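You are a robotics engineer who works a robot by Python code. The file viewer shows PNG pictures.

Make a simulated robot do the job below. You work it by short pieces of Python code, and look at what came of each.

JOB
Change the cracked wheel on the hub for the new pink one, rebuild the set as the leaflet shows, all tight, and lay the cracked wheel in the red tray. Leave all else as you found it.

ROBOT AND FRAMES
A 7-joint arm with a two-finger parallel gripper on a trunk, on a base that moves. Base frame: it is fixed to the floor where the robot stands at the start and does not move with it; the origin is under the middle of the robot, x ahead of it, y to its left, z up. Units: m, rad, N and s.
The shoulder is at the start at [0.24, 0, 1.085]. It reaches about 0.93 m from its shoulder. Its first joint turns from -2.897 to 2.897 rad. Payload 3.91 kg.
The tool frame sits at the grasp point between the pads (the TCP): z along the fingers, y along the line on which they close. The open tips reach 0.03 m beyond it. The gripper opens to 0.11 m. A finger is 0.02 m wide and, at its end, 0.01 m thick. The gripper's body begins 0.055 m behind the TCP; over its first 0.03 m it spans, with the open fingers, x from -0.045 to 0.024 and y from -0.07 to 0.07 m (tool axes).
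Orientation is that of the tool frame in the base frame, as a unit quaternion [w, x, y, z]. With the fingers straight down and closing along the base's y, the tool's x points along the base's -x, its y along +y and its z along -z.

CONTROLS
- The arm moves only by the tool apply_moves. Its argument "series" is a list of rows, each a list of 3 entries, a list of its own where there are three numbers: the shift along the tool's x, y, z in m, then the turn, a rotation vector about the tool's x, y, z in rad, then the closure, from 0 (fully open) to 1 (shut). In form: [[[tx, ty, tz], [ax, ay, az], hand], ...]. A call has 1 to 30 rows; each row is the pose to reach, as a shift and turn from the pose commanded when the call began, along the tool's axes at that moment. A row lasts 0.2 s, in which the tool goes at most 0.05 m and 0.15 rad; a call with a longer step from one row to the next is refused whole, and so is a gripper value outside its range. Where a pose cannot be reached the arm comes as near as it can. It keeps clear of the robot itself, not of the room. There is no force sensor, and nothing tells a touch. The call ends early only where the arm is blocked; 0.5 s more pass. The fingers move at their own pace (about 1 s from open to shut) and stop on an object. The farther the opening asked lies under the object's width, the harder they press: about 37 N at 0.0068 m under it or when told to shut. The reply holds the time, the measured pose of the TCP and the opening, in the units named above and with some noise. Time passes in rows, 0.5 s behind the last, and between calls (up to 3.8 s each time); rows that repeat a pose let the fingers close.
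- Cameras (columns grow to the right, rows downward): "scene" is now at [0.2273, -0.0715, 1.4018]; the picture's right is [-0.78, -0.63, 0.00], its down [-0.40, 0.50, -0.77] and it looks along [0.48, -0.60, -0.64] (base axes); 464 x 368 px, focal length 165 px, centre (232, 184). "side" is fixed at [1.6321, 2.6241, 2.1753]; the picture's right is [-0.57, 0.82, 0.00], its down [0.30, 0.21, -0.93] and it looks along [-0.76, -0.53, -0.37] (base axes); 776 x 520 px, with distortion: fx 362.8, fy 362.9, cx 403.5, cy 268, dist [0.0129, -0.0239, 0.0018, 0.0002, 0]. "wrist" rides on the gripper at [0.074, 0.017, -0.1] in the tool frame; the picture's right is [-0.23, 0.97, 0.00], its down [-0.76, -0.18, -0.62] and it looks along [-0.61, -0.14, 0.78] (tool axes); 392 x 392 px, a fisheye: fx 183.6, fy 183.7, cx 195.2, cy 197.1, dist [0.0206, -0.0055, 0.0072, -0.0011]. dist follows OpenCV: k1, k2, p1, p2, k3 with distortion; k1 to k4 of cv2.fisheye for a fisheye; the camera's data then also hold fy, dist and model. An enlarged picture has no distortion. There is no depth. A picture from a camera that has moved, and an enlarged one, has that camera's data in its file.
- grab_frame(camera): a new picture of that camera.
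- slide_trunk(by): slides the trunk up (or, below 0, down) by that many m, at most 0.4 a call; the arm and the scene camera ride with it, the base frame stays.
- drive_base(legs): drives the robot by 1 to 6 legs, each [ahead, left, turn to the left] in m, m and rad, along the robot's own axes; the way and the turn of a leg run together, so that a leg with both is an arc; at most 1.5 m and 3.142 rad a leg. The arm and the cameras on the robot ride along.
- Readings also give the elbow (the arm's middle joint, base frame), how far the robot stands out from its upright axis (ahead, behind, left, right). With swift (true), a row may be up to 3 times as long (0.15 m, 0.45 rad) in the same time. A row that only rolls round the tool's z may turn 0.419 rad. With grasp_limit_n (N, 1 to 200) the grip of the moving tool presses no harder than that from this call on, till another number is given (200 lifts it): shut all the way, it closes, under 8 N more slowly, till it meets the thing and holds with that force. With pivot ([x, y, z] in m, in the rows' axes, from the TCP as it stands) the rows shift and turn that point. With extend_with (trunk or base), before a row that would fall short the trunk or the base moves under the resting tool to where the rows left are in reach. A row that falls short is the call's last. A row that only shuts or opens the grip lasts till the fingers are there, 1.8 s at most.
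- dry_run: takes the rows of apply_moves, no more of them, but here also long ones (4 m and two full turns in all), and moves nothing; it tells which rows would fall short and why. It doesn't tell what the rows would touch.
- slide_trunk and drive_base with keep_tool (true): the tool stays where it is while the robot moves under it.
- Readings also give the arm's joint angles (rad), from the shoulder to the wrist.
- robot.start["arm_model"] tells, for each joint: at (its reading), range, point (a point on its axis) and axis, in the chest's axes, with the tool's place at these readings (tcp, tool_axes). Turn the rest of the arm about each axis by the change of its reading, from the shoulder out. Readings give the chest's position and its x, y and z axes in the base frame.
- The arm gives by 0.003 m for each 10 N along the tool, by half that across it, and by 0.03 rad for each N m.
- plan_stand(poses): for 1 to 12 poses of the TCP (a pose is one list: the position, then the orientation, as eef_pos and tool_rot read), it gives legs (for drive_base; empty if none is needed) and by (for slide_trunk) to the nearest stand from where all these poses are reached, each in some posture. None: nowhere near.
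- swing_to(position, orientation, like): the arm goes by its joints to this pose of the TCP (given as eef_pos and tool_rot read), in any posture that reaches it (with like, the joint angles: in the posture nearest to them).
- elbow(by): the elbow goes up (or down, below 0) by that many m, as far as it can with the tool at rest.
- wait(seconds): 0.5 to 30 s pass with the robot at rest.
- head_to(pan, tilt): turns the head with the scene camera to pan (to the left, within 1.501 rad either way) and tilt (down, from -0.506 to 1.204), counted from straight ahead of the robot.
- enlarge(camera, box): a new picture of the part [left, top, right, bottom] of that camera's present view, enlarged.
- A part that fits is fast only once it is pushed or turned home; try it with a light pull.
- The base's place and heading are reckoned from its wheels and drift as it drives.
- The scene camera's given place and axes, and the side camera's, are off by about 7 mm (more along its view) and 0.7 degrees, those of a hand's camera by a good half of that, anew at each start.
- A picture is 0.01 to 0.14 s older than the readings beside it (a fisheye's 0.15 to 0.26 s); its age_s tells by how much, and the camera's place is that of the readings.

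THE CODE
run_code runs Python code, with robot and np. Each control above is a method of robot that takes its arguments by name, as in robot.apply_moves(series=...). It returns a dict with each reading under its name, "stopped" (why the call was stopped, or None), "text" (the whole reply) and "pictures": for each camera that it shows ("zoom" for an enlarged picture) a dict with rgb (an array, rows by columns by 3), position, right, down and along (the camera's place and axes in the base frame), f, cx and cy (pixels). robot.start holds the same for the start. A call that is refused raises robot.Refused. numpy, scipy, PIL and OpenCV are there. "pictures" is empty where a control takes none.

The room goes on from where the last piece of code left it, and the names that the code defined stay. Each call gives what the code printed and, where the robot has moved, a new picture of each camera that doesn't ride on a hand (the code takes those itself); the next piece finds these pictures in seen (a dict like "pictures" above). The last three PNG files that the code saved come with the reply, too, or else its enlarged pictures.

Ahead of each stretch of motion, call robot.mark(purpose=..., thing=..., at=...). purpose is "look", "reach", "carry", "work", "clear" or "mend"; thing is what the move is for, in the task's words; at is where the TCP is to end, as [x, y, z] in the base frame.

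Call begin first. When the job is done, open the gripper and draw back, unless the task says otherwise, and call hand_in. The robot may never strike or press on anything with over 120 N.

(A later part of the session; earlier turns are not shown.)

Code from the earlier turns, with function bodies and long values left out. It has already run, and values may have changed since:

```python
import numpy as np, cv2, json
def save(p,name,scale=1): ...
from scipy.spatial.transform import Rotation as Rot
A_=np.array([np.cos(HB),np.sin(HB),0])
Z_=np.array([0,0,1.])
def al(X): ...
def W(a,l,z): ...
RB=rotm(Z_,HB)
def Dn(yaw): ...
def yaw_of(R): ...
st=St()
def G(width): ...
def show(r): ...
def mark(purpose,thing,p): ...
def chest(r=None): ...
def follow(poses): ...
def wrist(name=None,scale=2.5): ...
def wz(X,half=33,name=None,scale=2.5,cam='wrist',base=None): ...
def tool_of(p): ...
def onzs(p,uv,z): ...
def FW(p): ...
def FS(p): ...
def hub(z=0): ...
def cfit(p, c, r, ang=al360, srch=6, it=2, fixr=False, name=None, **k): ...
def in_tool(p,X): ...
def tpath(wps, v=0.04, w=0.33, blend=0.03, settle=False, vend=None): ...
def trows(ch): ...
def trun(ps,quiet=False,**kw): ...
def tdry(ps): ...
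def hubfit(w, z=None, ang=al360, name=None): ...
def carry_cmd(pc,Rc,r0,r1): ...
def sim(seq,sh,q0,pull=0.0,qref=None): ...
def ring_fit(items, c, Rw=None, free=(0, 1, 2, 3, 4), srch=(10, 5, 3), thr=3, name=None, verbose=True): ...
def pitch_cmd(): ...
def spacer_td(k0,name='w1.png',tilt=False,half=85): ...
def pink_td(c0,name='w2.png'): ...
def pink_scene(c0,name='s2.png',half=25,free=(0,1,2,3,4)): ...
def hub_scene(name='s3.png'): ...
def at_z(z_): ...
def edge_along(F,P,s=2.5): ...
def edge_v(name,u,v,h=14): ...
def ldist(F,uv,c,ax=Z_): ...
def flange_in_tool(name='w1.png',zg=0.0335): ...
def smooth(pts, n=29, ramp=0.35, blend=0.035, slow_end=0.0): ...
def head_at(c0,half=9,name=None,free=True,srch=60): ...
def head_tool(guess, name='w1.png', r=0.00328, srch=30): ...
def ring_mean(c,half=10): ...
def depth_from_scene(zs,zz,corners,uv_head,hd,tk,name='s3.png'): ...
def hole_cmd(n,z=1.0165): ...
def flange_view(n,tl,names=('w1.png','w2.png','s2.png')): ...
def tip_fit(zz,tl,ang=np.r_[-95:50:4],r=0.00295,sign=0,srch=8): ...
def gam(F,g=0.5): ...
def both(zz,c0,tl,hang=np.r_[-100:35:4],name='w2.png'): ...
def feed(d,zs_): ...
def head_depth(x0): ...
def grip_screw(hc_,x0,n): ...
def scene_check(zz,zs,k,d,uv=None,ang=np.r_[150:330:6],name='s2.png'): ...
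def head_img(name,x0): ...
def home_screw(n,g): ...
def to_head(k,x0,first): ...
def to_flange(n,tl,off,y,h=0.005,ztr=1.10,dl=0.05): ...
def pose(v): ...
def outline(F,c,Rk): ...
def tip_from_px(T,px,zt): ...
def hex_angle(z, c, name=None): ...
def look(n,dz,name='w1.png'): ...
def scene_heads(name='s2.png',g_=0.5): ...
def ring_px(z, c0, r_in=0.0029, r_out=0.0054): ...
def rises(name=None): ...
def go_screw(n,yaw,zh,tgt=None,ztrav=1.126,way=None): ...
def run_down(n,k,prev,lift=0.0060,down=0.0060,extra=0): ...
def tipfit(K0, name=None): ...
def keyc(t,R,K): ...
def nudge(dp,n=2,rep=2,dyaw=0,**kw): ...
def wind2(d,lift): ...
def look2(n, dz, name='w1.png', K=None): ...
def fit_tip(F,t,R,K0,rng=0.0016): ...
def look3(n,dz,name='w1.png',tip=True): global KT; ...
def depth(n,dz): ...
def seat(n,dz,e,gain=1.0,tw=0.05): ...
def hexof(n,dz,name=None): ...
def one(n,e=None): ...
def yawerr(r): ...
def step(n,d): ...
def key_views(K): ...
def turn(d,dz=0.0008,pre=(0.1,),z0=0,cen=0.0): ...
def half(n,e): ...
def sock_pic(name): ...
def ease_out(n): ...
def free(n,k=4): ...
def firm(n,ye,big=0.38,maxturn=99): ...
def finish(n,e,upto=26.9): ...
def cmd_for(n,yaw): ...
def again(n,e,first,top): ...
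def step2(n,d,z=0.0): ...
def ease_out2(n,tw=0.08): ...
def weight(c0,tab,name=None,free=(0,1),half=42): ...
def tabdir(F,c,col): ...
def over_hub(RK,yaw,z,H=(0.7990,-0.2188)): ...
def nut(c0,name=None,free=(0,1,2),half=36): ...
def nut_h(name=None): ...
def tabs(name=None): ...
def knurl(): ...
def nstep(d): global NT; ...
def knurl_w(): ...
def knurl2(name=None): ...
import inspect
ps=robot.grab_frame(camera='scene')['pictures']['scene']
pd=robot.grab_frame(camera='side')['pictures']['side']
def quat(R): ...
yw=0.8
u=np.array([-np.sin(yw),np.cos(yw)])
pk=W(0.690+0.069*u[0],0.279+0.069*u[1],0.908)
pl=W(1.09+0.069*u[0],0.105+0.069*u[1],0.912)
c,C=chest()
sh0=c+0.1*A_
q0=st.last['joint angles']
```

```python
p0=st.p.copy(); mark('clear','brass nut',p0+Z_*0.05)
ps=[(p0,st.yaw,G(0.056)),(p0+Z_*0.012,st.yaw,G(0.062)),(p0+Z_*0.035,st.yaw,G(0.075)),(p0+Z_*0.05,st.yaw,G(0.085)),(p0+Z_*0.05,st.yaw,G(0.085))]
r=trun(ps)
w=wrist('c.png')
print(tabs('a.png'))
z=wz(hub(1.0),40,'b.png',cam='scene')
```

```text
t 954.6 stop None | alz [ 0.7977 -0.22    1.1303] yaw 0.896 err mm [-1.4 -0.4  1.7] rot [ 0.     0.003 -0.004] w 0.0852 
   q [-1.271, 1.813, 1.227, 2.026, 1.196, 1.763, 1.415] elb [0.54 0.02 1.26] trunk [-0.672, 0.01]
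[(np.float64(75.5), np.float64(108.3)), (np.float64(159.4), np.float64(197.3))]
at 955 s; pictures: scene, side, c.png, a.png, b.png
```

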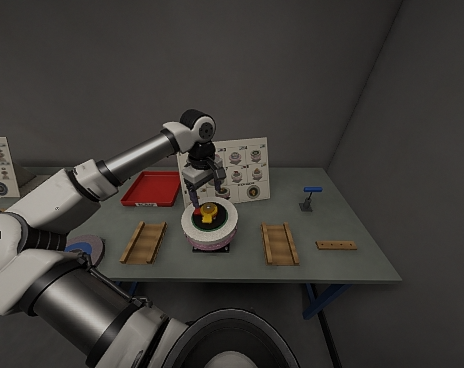

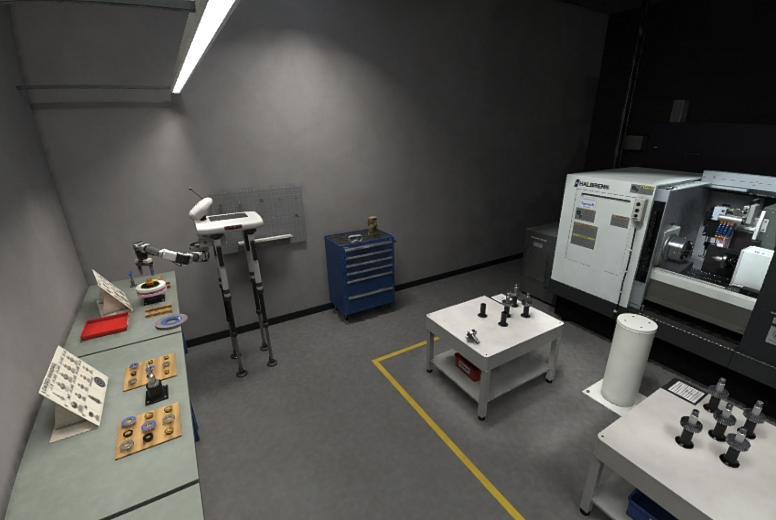

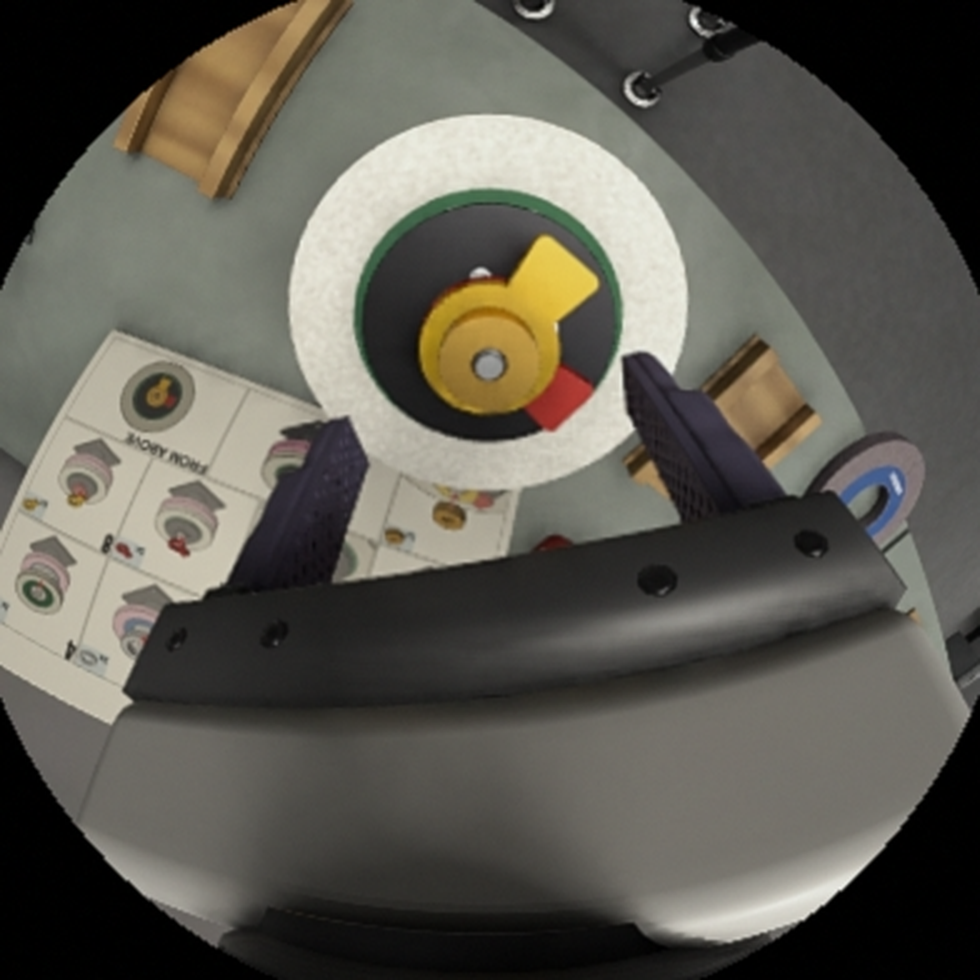

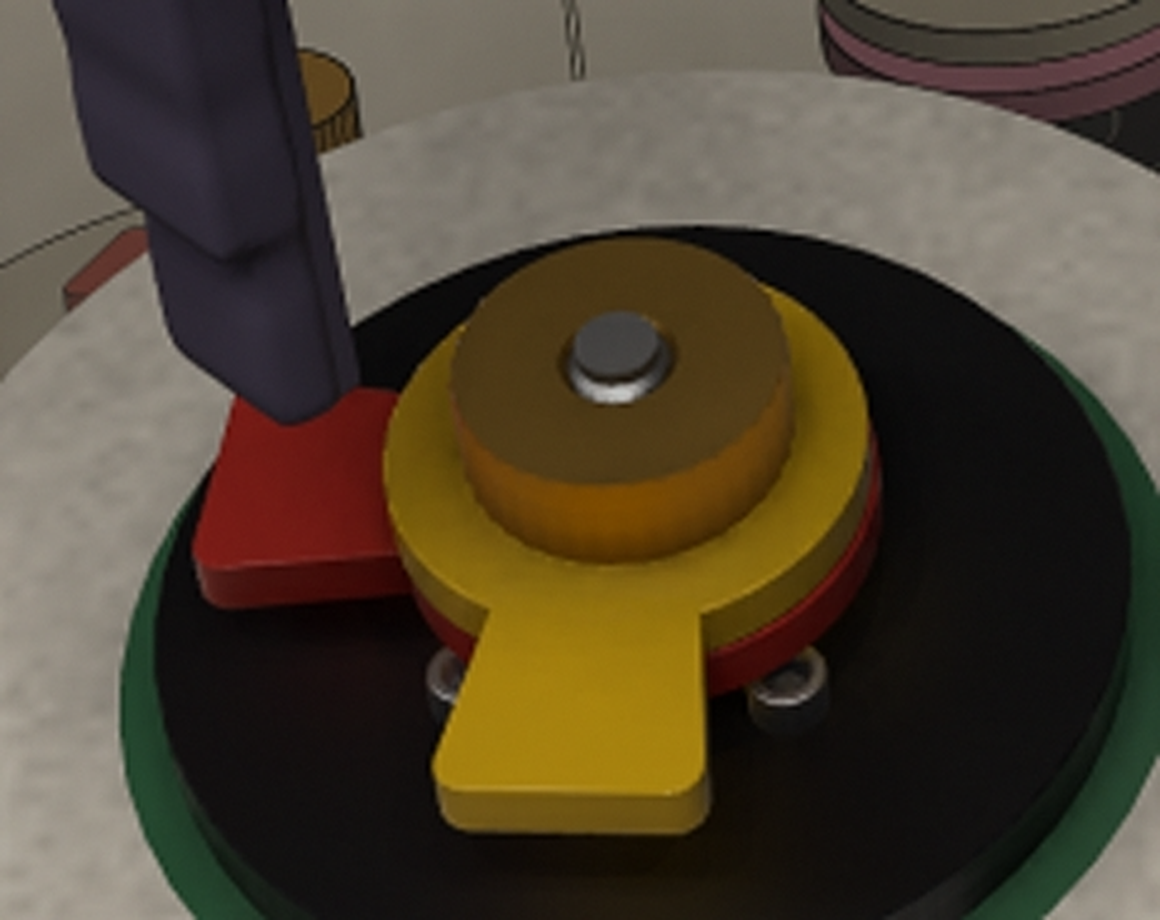

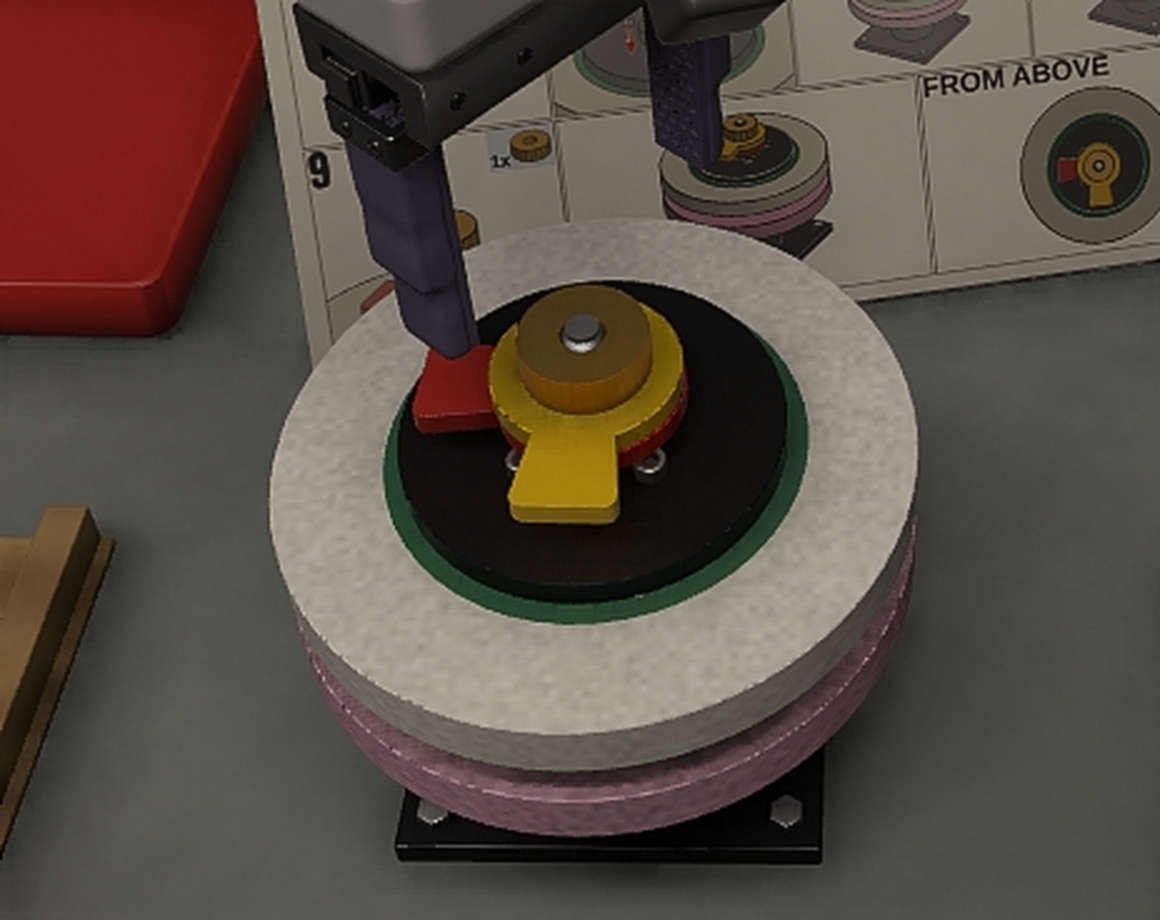

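```python
r0=st.last; pc,Rc=st.p.copy(),st.R.copy()
mark('reach','cracked wheel',pk)
r=robot.drive_base(legs=[[0.02,0.30,0.0]]); print(r['text'])
st.p,st.R=carry_cmd(pc,Rc,r0,r); st.last=r; st.yaw=yaw_of(st.R); show(r)
ps_=robot.grab_frame(camera='scene')['pictures']['scene']; save(ps_,'a.png',2.5)
w=wrist('c.png')
```

```text
time: 957.8
eef_pos: [0.7868, -0.2391, 1.1304]
tool_rot: [0.0, -0.249, 0.969, 0.001]
gripper_width: 0.0852
joint angles: [-1.271, 1.812, 1.227, 2.026, 1.196, 1.761, 1.414]
elbow: [0.637, 0.0796, 1.2546]
trunk travel left (down, up): [-0.672, 0.011]
robot x, y, heading: [0.1638, -0.0702, -0.388]
stands out: [0.693, 0.34, 0.393, 0.34]
chest position: [0.2968, -0.128, 1.1577]
chest axes: [[0.925, -0.38, -0.0001], [0.38, 0.925, -0.0003], [0.0002, 0.0002, 1.0]]
head pan, tilt: [0.002, 0.7]
t 957.8 stop None | alz [0.8179 0.0854 1.1304] yaw 0.902 err mm [2.1 0.6 1.8] rot [ 0.002  0.001 -0.002] w 0.0852 
   q [-1.271, 1.812, 1.227, 2.026, 1.196, 1.761, 1.414] elb [0.56 0.32 1.25] trunk [-0.672, 0.011]
at 958 s; pictures: scene, side, a.png, c.png
```

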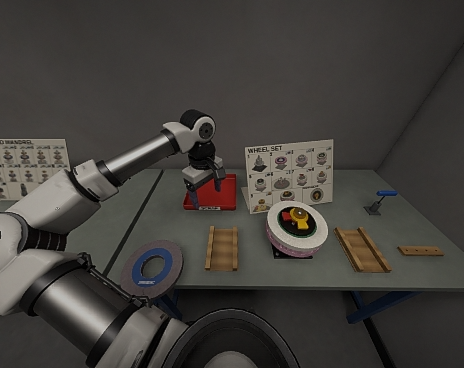

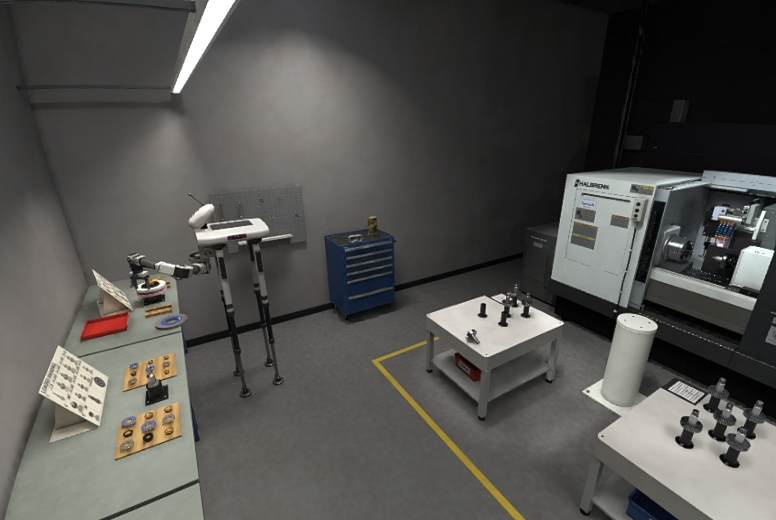

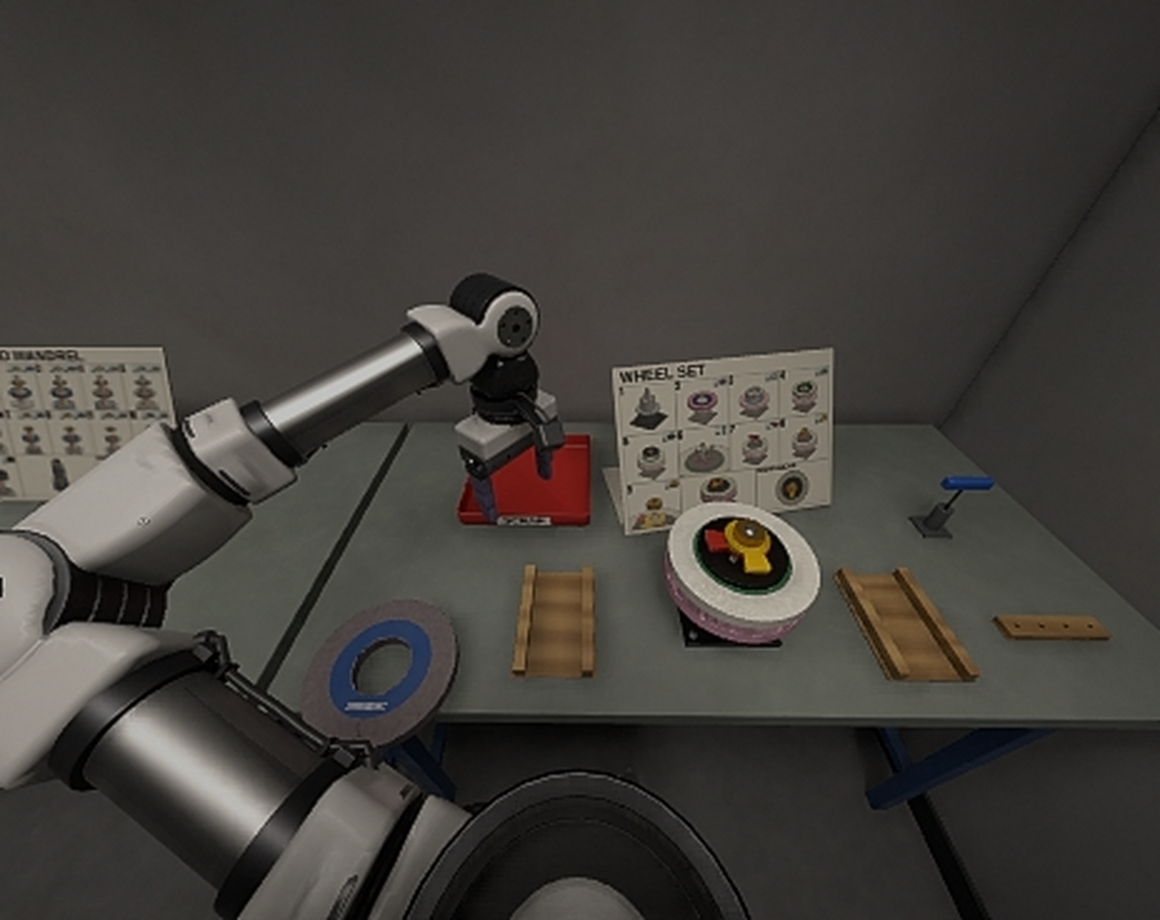

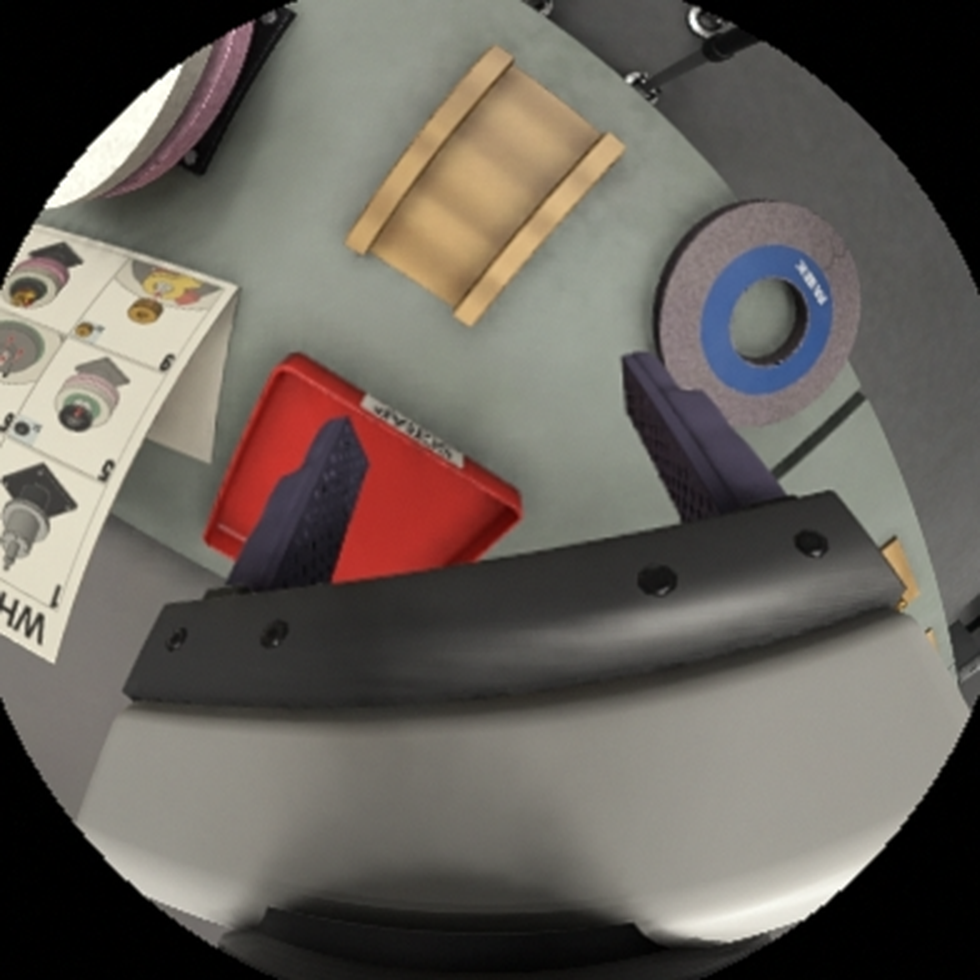

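```python
c0=W(0.690,0.279,0.8974)
zs=wz(c0,36,None,cam='scene'); Fs=FS(zs)
c1,_=ring_fit([(Fs,0,0.066,np.r_[0:360:4.])],c0,free=(0,1),srch=(25,14,8,4))
c1,_=ring_fit([(Fs,0,0.066,np.r_[0:360:4.]),(Fs,0,0.0385,np.r_[0:360:6.]),(Fs,0,0.0998,np.r_[-60:80:3.])],c1,free=(0,1,2),srch=(5,3,2),name='a.png')
zw=wz(c1,52,None); Fw=FW(zw)
c2,_=ring_fit([(Fw,0,0.066,np.r_[0:360:4.])],c1,free=(0,1),srch=(16,8,4))
c2,_=ring_fit([(Fw,0,0.066,np.r_[0:360:4.]),(Fw,0,0.0385,np.r_[0:360:6.]),(Fw,0,0.0998,np.r_[40:220:3.])],c2,free=(0,1,2),srch=(5,3,2),name='b.png')
zt=wz(W(1.09,0.105,0.89),26,None,cam='scene'); Ft=FS(zt); save(Ft,'c.png',2.5)
```

```text
centre [0.69   0.279  0.8974] normal (a,l) [0. 0.] res 1.736 [90]
centre [0.6907 0.2793 0.8972] normal (a,l) [0. 0.] res 0.35 [31, 52, 20]
centre [0.6877 0.2801 0.8972] normal (a,l) [0. 0.] res 0.218 [90]
centre [0.6881 0.2796 0.898 ] normal (a,l) [0. 0.] res 0.216 [90, 45, 58]
at 958 s; pictures: a.png, b.png, c.png
```

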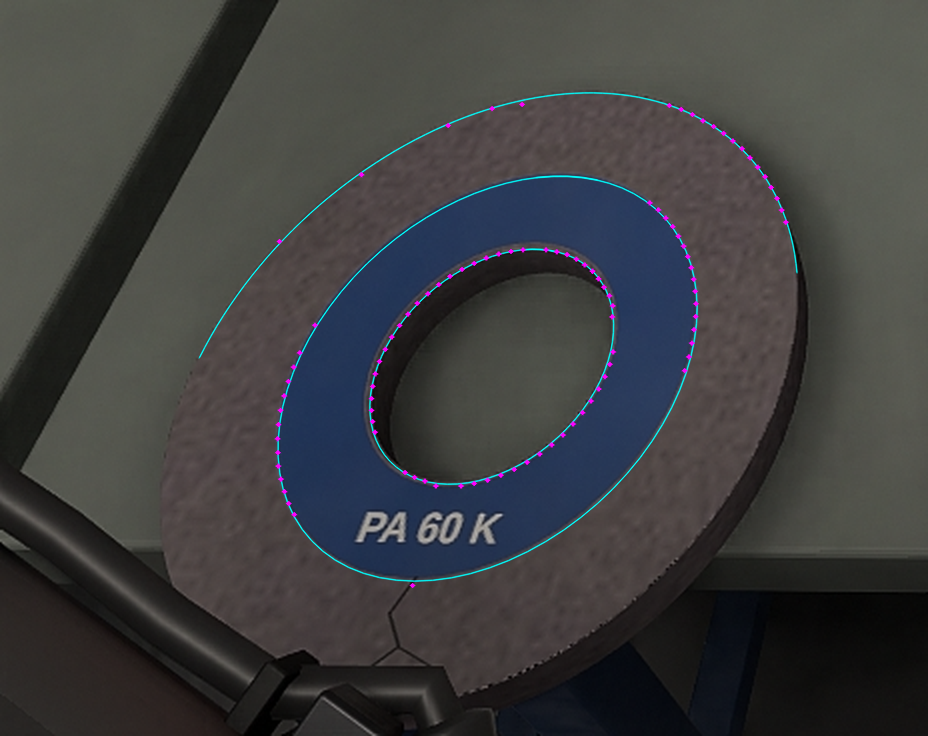

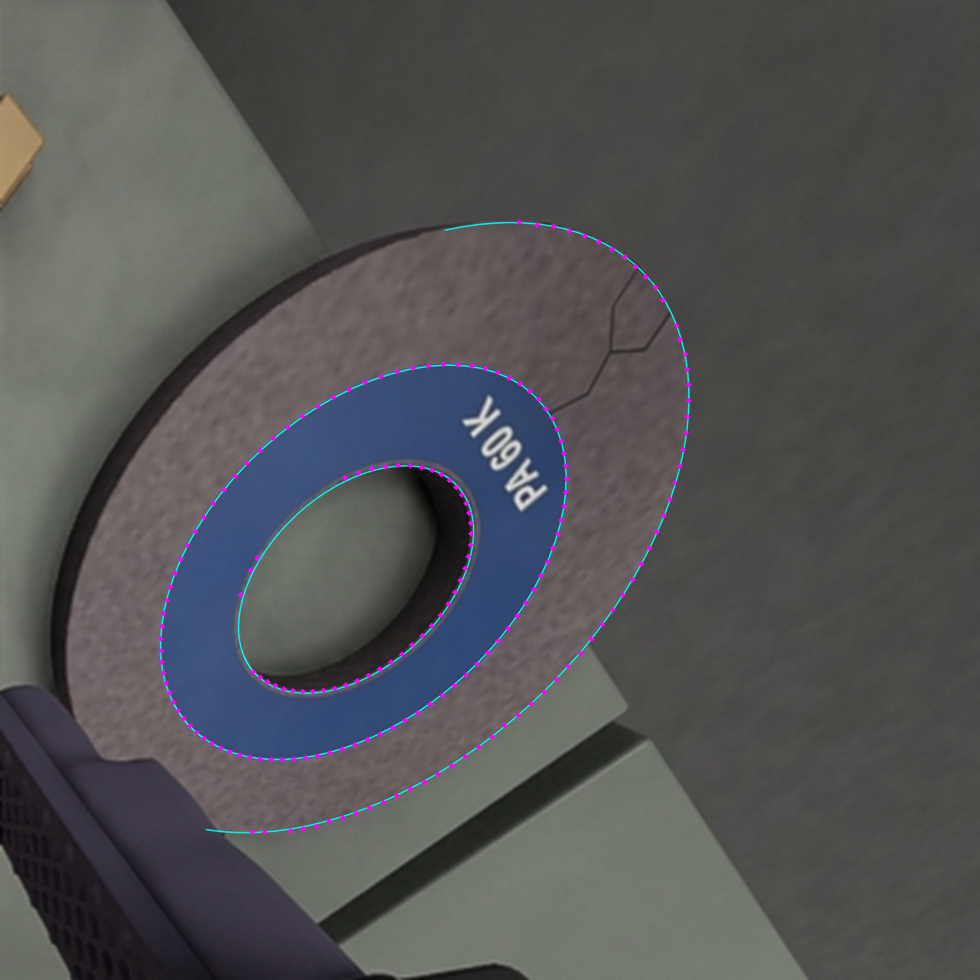

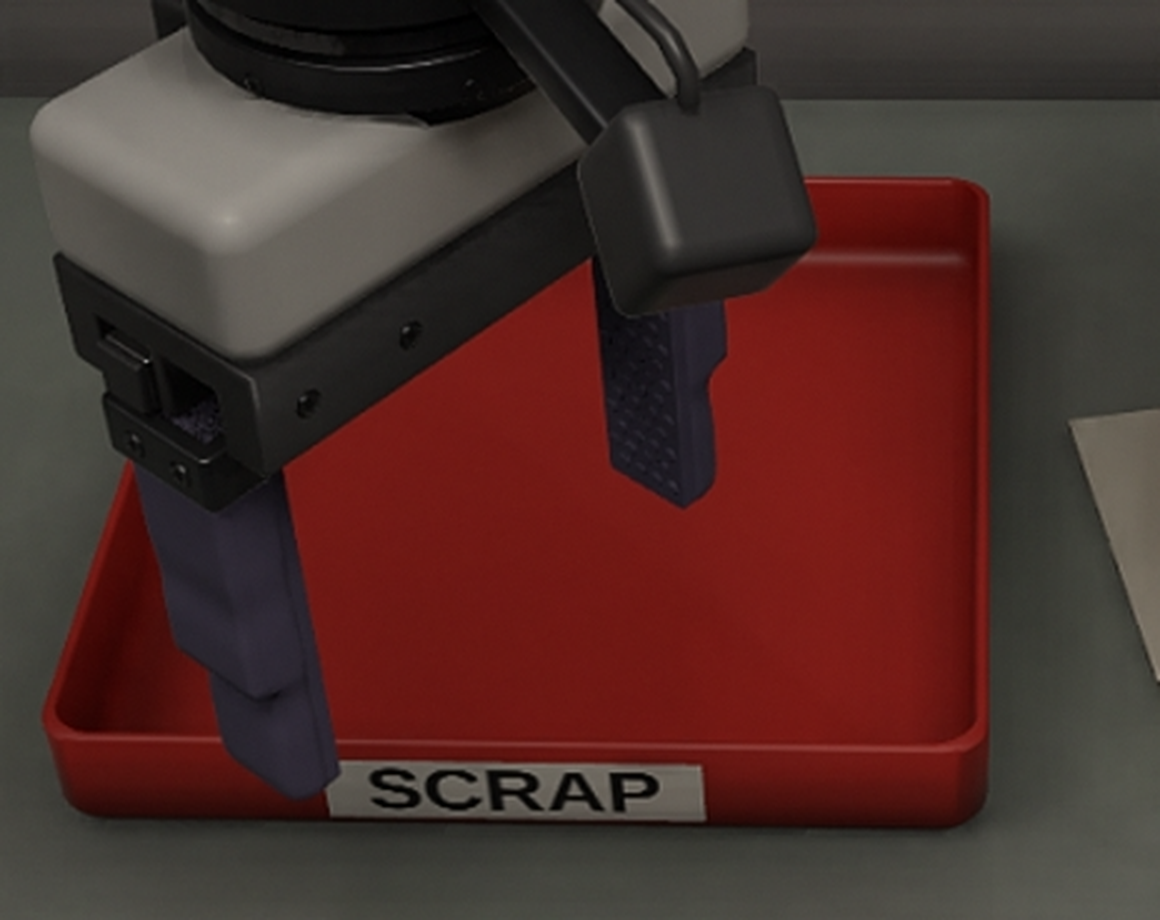

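```python
for nm,uv,z in [('front bottom',[(150,815),(900,825)],0.877),('front rim',[(150,738),(900,748)],0.907),('left rim',[(52,700),(128,475)],0.907),('right rim',[(982,700),(982,220)],0.907),('back rim',[(820,180),(950,182)],0.907),('back floor',[(830,262),(950,265)],0.880)]:
    print(nm,[np.round(al(x),4) for x in onzs(Ft,np.array(uv)/2.5,z)])
cw=W(0.689,0.2795,0.8975)
yw=0.8; U=W(-np.sin(yw),np.cos(yw),0)
pk=cw+U*0.069; pk[2]=0.9085
pre=pk+Z_*0.04
ps=tpath([(pk+Z_*0.10+W(0.02,-0.03,0),yw,G(0.088)),(pre,yw,G(0.088),0.03)],v=0.045,w=0.135,blend=0.04,settle=True)
print(len(ps)); tdry(ps); print(np.round(follow([(p,Dn(y),g) for p,y,g in ps]),2))
```

```text
front bottom [array([0.963 , 0.2163, 0.877 ]), array([0.961 , 0.0137, 0.877 ])]
front rim [array([0.9635, 0.2113, 0.907 ]), array([0.9615, 0.0136, 0.907 ])]
left rim [array([0.977 , 0.2404, 0.907 ]), array([1.0661, 0.2393, 0.907 ])]
right rim [array([ 0.9788, -0.0081,  0.907 ]), array([ 1.1896, -0.0096,  0.907 ])]
back rim [array([1.2108, 0.0433, 0.907 ]), array([1.21  , 0.0007, 0.907 ])]
back floor [array([1.2017, 0.0403, 0.88  ]), array([1.2004, 0.0006, 0.88  ])]
12
every row is in reach
[[-1.32  1.79  1.23  2.07  1.21  1.76  1.44  0.  ]
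 [-1.44  1.74  1.23  2.13  1.25  1.76  1.52  0.  ]
 [-1.55  1.69  1.25  2.18  1.29  1.76  1.61  0.  ]
 [-1.66  1.64  1.27  2.21  1.33  1.77  1.71  0.  ]
 [-1.76  1.6   1.3   2.23  1.38  1.77  1.82  0.  ]
 [-1.86  1.56  1.33  2.23  1.43  1.76  1.95  0.  ]
 [-1.95  1.53  1.37  2.22  1.48  1.76  2.06  0.  ]
 [-2.01  1.5   1.42  2.21  1.54  1.74  2.15  0.  ]
 [-2.04  1.47  1.47  2.2   1.59  1.71  2.2   0.  ]
 [-2.06  1.46  1.5   2.19  1.63  1.69  2.23  0.  ]
 [-2.07  1.45  1.52  2.19  1.64  1.68  2.24  0.  ]
 [-2.07  1.45  1.52  2.19  1.64  1.68  2.24  0.  ]]
at 958 s; pictures: scene, side
```

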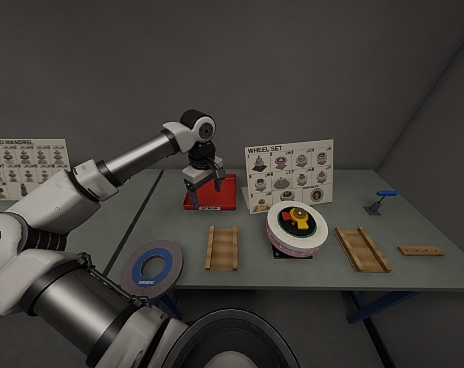

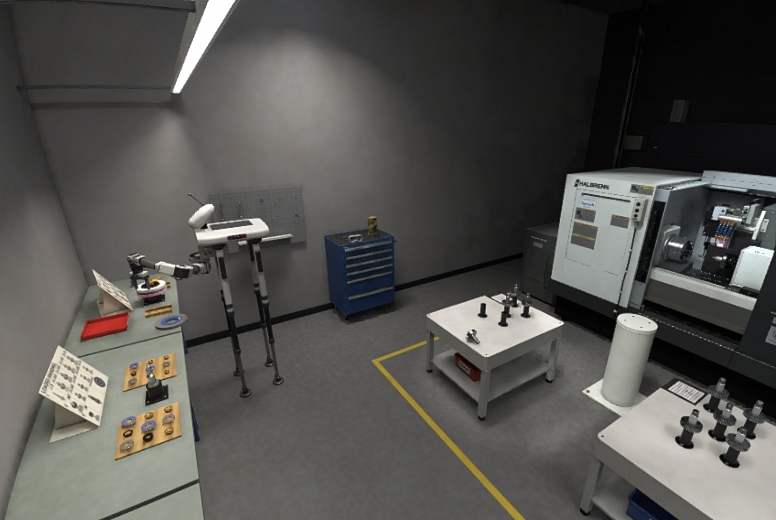

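```python
mark('reach','cracked wheel',pk)
r=trun(ps)
w=wrist(); Fw=FW(w); t,R=tool_of(w)
c2,_=ring_fit([(Fw,0,0.066,np.r_[0:360:4.])],cw,free=(0,1),srch=(8,5,3))
c2,Rw=ring_fit([(Fw,0,0.066,np.r_[0:360:4.]),(Fw,0,0.0385,np.r_[0:360:6.]),(Fw,0,0.0998,np.r_[100:280:3.])],c2,free=(0,1,2),srch=(3,2,2),name='b.png')
print('in tool',np.round(in_tool(w,c2)*1000,1),'tool',al(t),'cmd',al(st.p))
```

```text
t 961.5 stop None | alz [0.6421 0.328  0.9497] yaw 0.793 err mm [2.6 0.4 1.2] rot [-0.     0.    -0.007] w 0.0872 
   q [-2.051, 1.84, 1.716, 2.183, 1.428, 1.3, 2.264] elb [0.29 0.32 1.25] trunk [-0.672, 0.011]
centre [0.6885 0.2766 0.8975] normal (a,l) [0. 0.] res 0.441 [85]
centre [0.6881 0.2765 0.8974] normal (a,l) [0. 0.] res 0.362 [84, 49, 58]
in tool [  3.5 -69.1  53.1] tool [0.6411 0.3274 0.9503] cmd [0.6395 0.3276 0.9485]
at 962 s; pictures: scene, side, b.png
```

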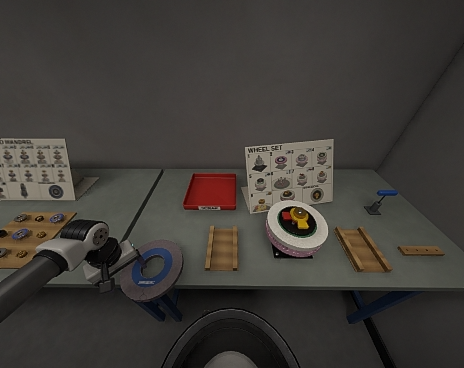

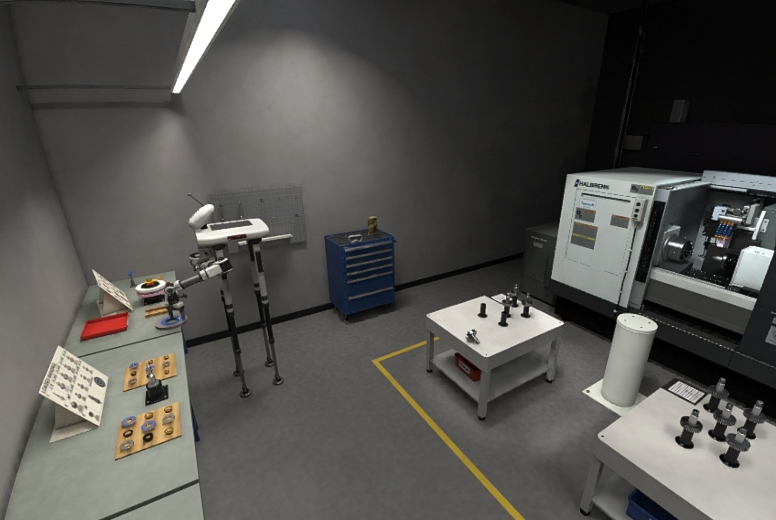

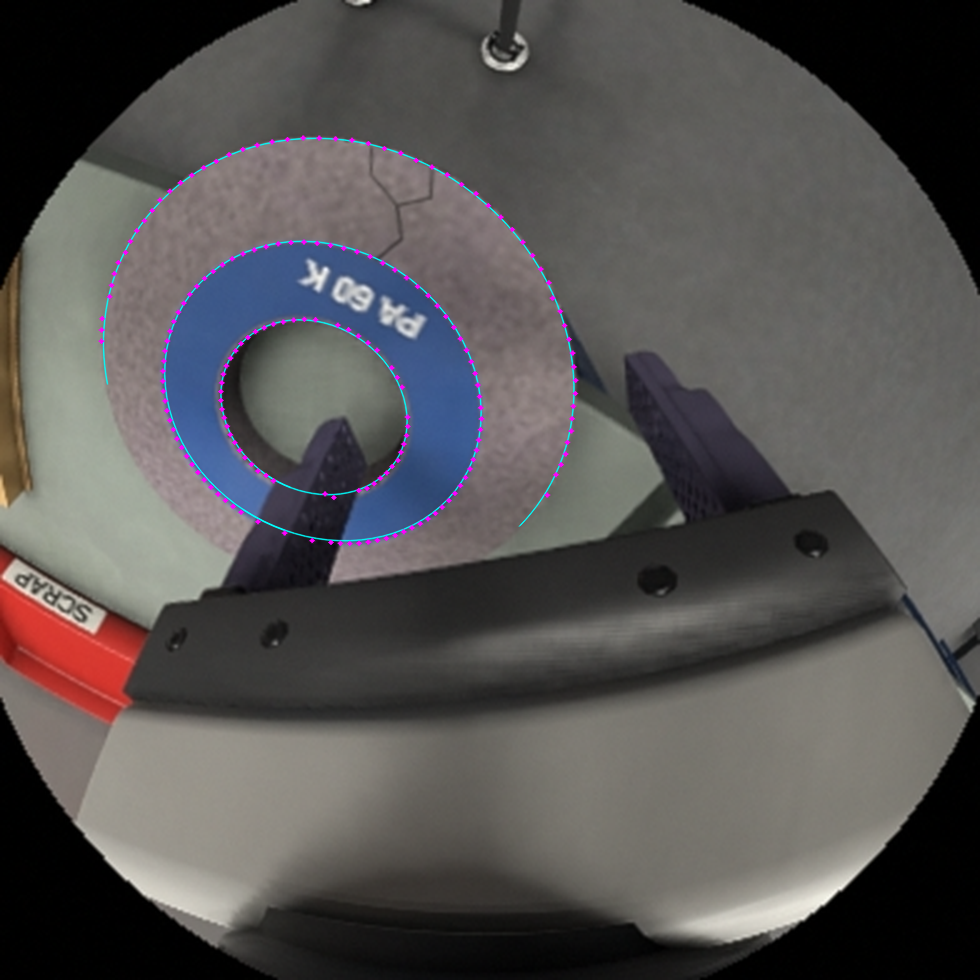

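```python
p0=st.p.copy(); d=st.R@np.array([0.0035,-0.0005,0.0]); p1=p0+d-Z_*0.0403
ps=[(p0+d*0.7-Z_*0.012,yw,G(0.084)),(p0+d-Z_*0.028,yw,G(0.078)),(p0+d-Z_*0.037,yw,G(0.074)),(p1,yw,G(0.070)),(p1,yw,G(0.070)),(p1,yw,1.0),(p1,yw,1.0)]
r=trun(ps)
def wit(name=None,free=(0,1,2,3,4),c=None):
    w=wrist(); Fw=FW(w); t,R=tool_of(w)
    c=t+R@WT[0] if c is None else c; Rw=R@WT[1]
    it=[(Fw,0,0.066,np.r_[-60:-1:4.,0:20:4.,150:300:4.]),(Fw,0,0.0998,np.r_[150:290:3.])]
    c,Rw=ring_fit(it,c,Rw,free=free,srch=(10,6,3,2),name=name)
    WT[0]=R.T@(c-t); WT[1]=R.T@Rw
    print('wheel in tool',np.round(WT[0]*1000,1),'normal in tool',np.round(WT[1][:,2],4)); return c,Rw
WT=[np.array([0,-0.0685,0.0128]),st.R.T@RB]
wit('b.png')
```

```text
t 963.9 stop None | alz [0.64   0.3261 0.9109] yaw 0.793 err mm [2.6 1.3 2.7] rot [-0.003  0.001 -0.007] w 0.0629 
   q [-2.032, 1.792, 1.806, 2.185, 1.518, 1.253, 2.239] elb [0.3  0.33 1.23] trunk [-0.672, 0.011]
centre [0.6881 0.2775 0.8994] normal (a,l) [-0.0052 -0.0057] res 0.103 [53, 43]
wheel in tool [  0.8 -68.6  11.5] normal in tool [ 0.0084 -0.0026 -1.    ]
at 964 s; pictures: scene, side, b.png
```

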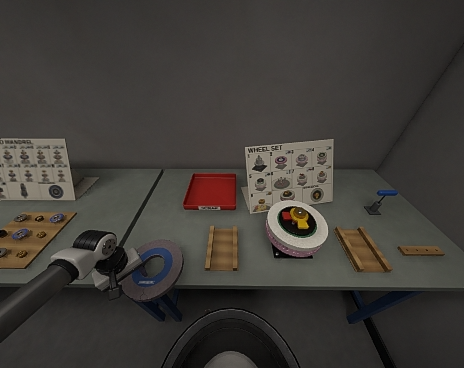

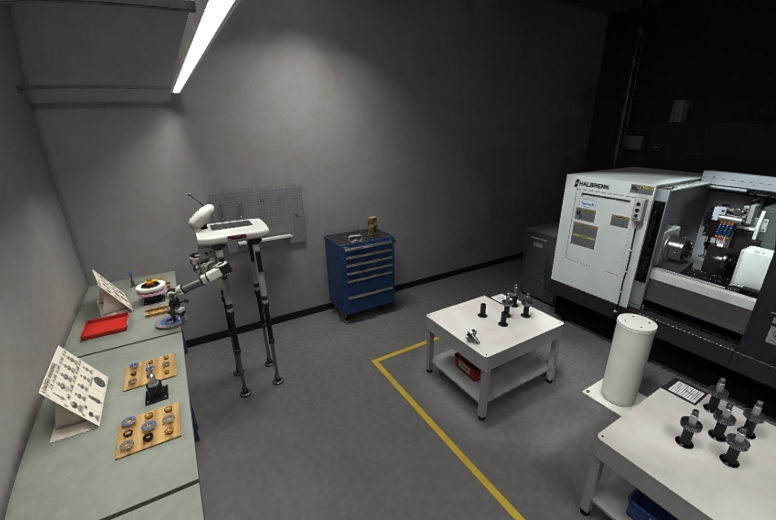

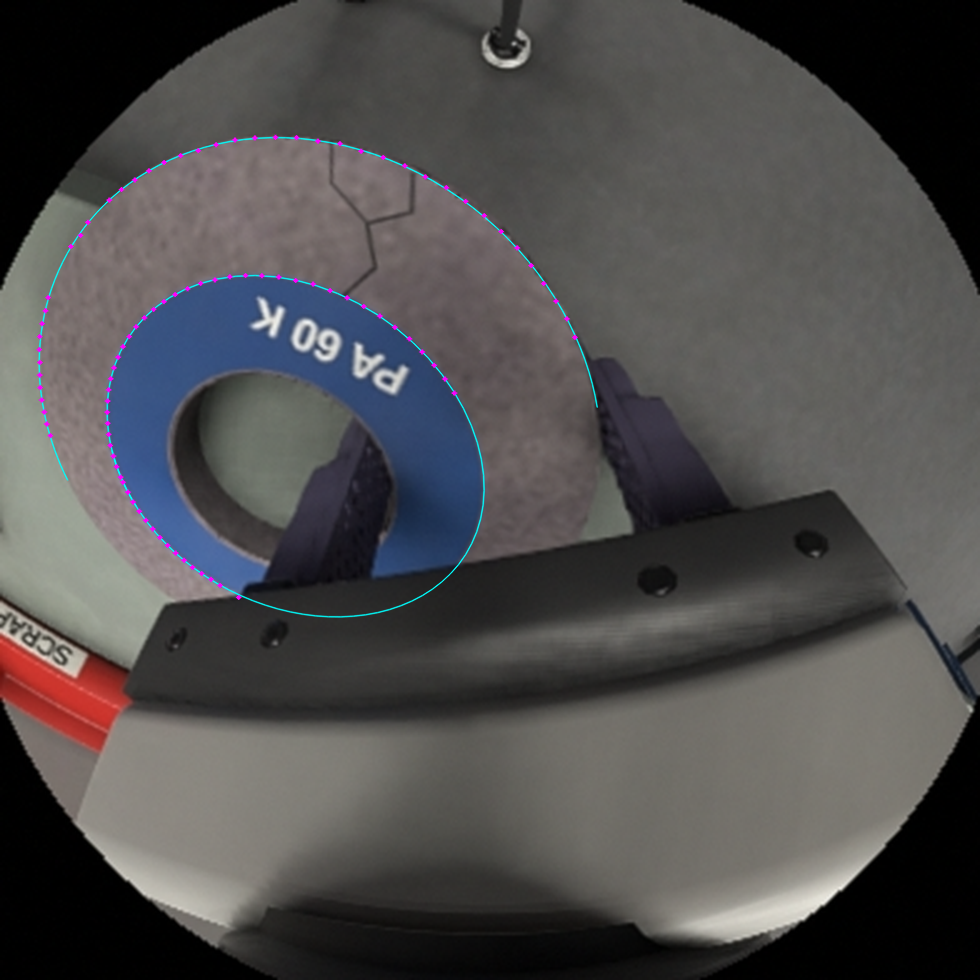

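```python
ct=W(1.0865,0.1155,0.90); pl=ct+U*0.0685; pl[2]=st.p[2]+0.004
mark('carry','cracked wheel',pl)
pgrip=st.p.copy()
zs_=[0.0004,0.0012,0.0025,0.0042,0.0062,0.0085,0.011,0.014,0.017,0.019,0.020,0.020,0.020]
r=trun([(pgrip+Z_*z,yw,1.0) for z in zs_])
wit('b.png');
```

```text
t 967.0 stop None | alz [0.6396 0.3261 0.9294] yaw 0.800 err mm [2.1 1.4 1.2] rot [ 0.004  0.001 -0.   ] w 0.0629 
   q [-2.046, 1.82, 1.763, 2.196, 1.478, 1.272, 2.238] elb [0.29 0.33 1.24] trunk [-0.672, 0.011]
centre [0.6893 0.2783 0.9189] normal (a,l) [-0.0106 -0.0298] res 0.111 [53, 46]
wheel in tool [  0.4 -68.6  11.8] normal in tool [ 0.0231 -0.0096 -0.9997]
at 967 s; pictures: scene, side, b.png
```

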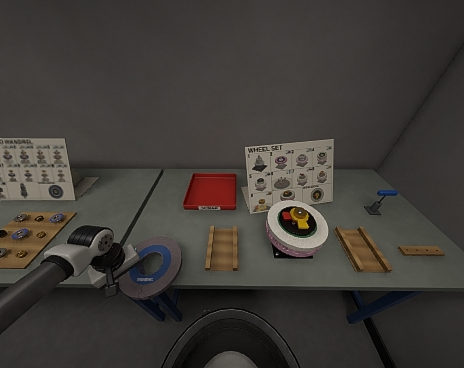

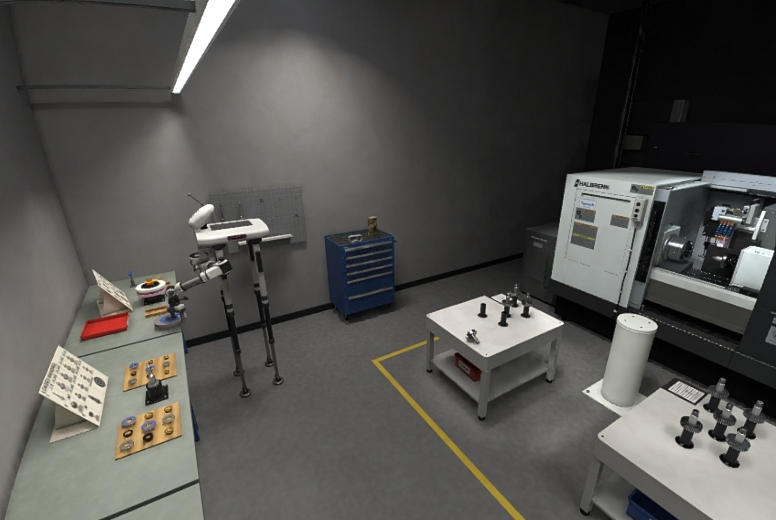

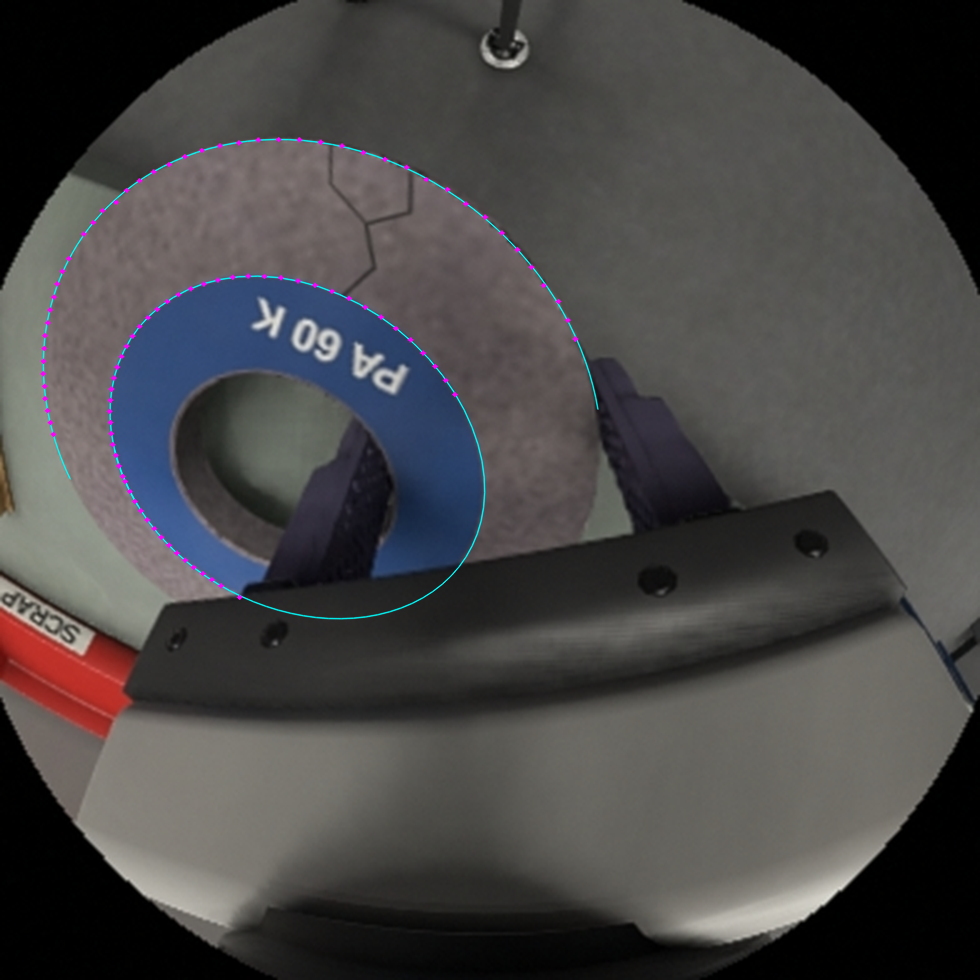

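```python
off=c2*0+ (st.R@WT[0])*[1,1,0]
tgt=(ct-off)*[1,1,0]+Z_*pgrip[2]-W(0.002,0.001,0)
dirn=(tgt-st.p)*[1,1,0]; dirn/=np.linalg.norm(dirn)
pts=smooth([pgrip+dirn*0.07+Z_*0.06,tgt-dirn*0.03+Z_*0.06,tgt+Z_*0.045],n=26,ramp=0.35)
ps=[(p,yw,1.0) for p in pts]; ps+=[ps[-1]]*2
print(al(tgt),max(np.linalg.norm(np.diff(pts,axis=0),axis=1)))
F_=follow([(p,Dn(y),g) for p,y,g in ps]); print(np.round(F_[::5],2))
d_=robot.dry_run(series=trows(ps))['text']; print(d_)
if 'every row' in d_:
    r=trun(ps); cc,Rw=wit('b.png')
    zt=wz(W(1.08,0.115,0.91),32,None,cam='scene'); Ft2=FS(zt); save(Ft2,'c.png',2.5)
```

```text
[1.0356 0.1625 0.9082] 0.02572157182377667
[[-2.05  1.82  1.76  2.2   1.48  1.27  2.24  0.  ]
 [-1.95  1.84  1.71  2.17  1.42  1.3   2.17  0.  ]
 [-1.62  1.85  1.7   2.    1.37  1.34  2.    0.  ]
 [-1.26  1.81  1.73  1.71  1.36  1.38  1.94  0.  ]
 [-0.93  1.75  1.76  1.33  1.35  1.43  1.98  0.  ]
 [-0.85  1.72  1.78  1.22  1.36  1.43  2.01  0.  ]]
every row is in reach
t 973.4 stop None | alz [1.0376 0.1631 0.9554] yaw 0.800 err mm [2.  0.6 2.2] rot [ 0.004  0.001 -0.   ] w 0.0627 
   q [-0.84, 1.719, 1.773, 1.204, 1.363, 1.438, 2.012] elb [0.68 0.25 1.2 ] trunk [-0.672, 0.011]
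centre [1.0874 0.1138 0.9443] normal (a,l) [-0.0096 -0.033 ] res 0.084 [53, 44]
wheel in tool [  0.4 -68.3  11.5] normal in tool [ 0.026  -0.0134 -0.9996]
at 973 s; pictures: scene, side, b.png, c.png
```

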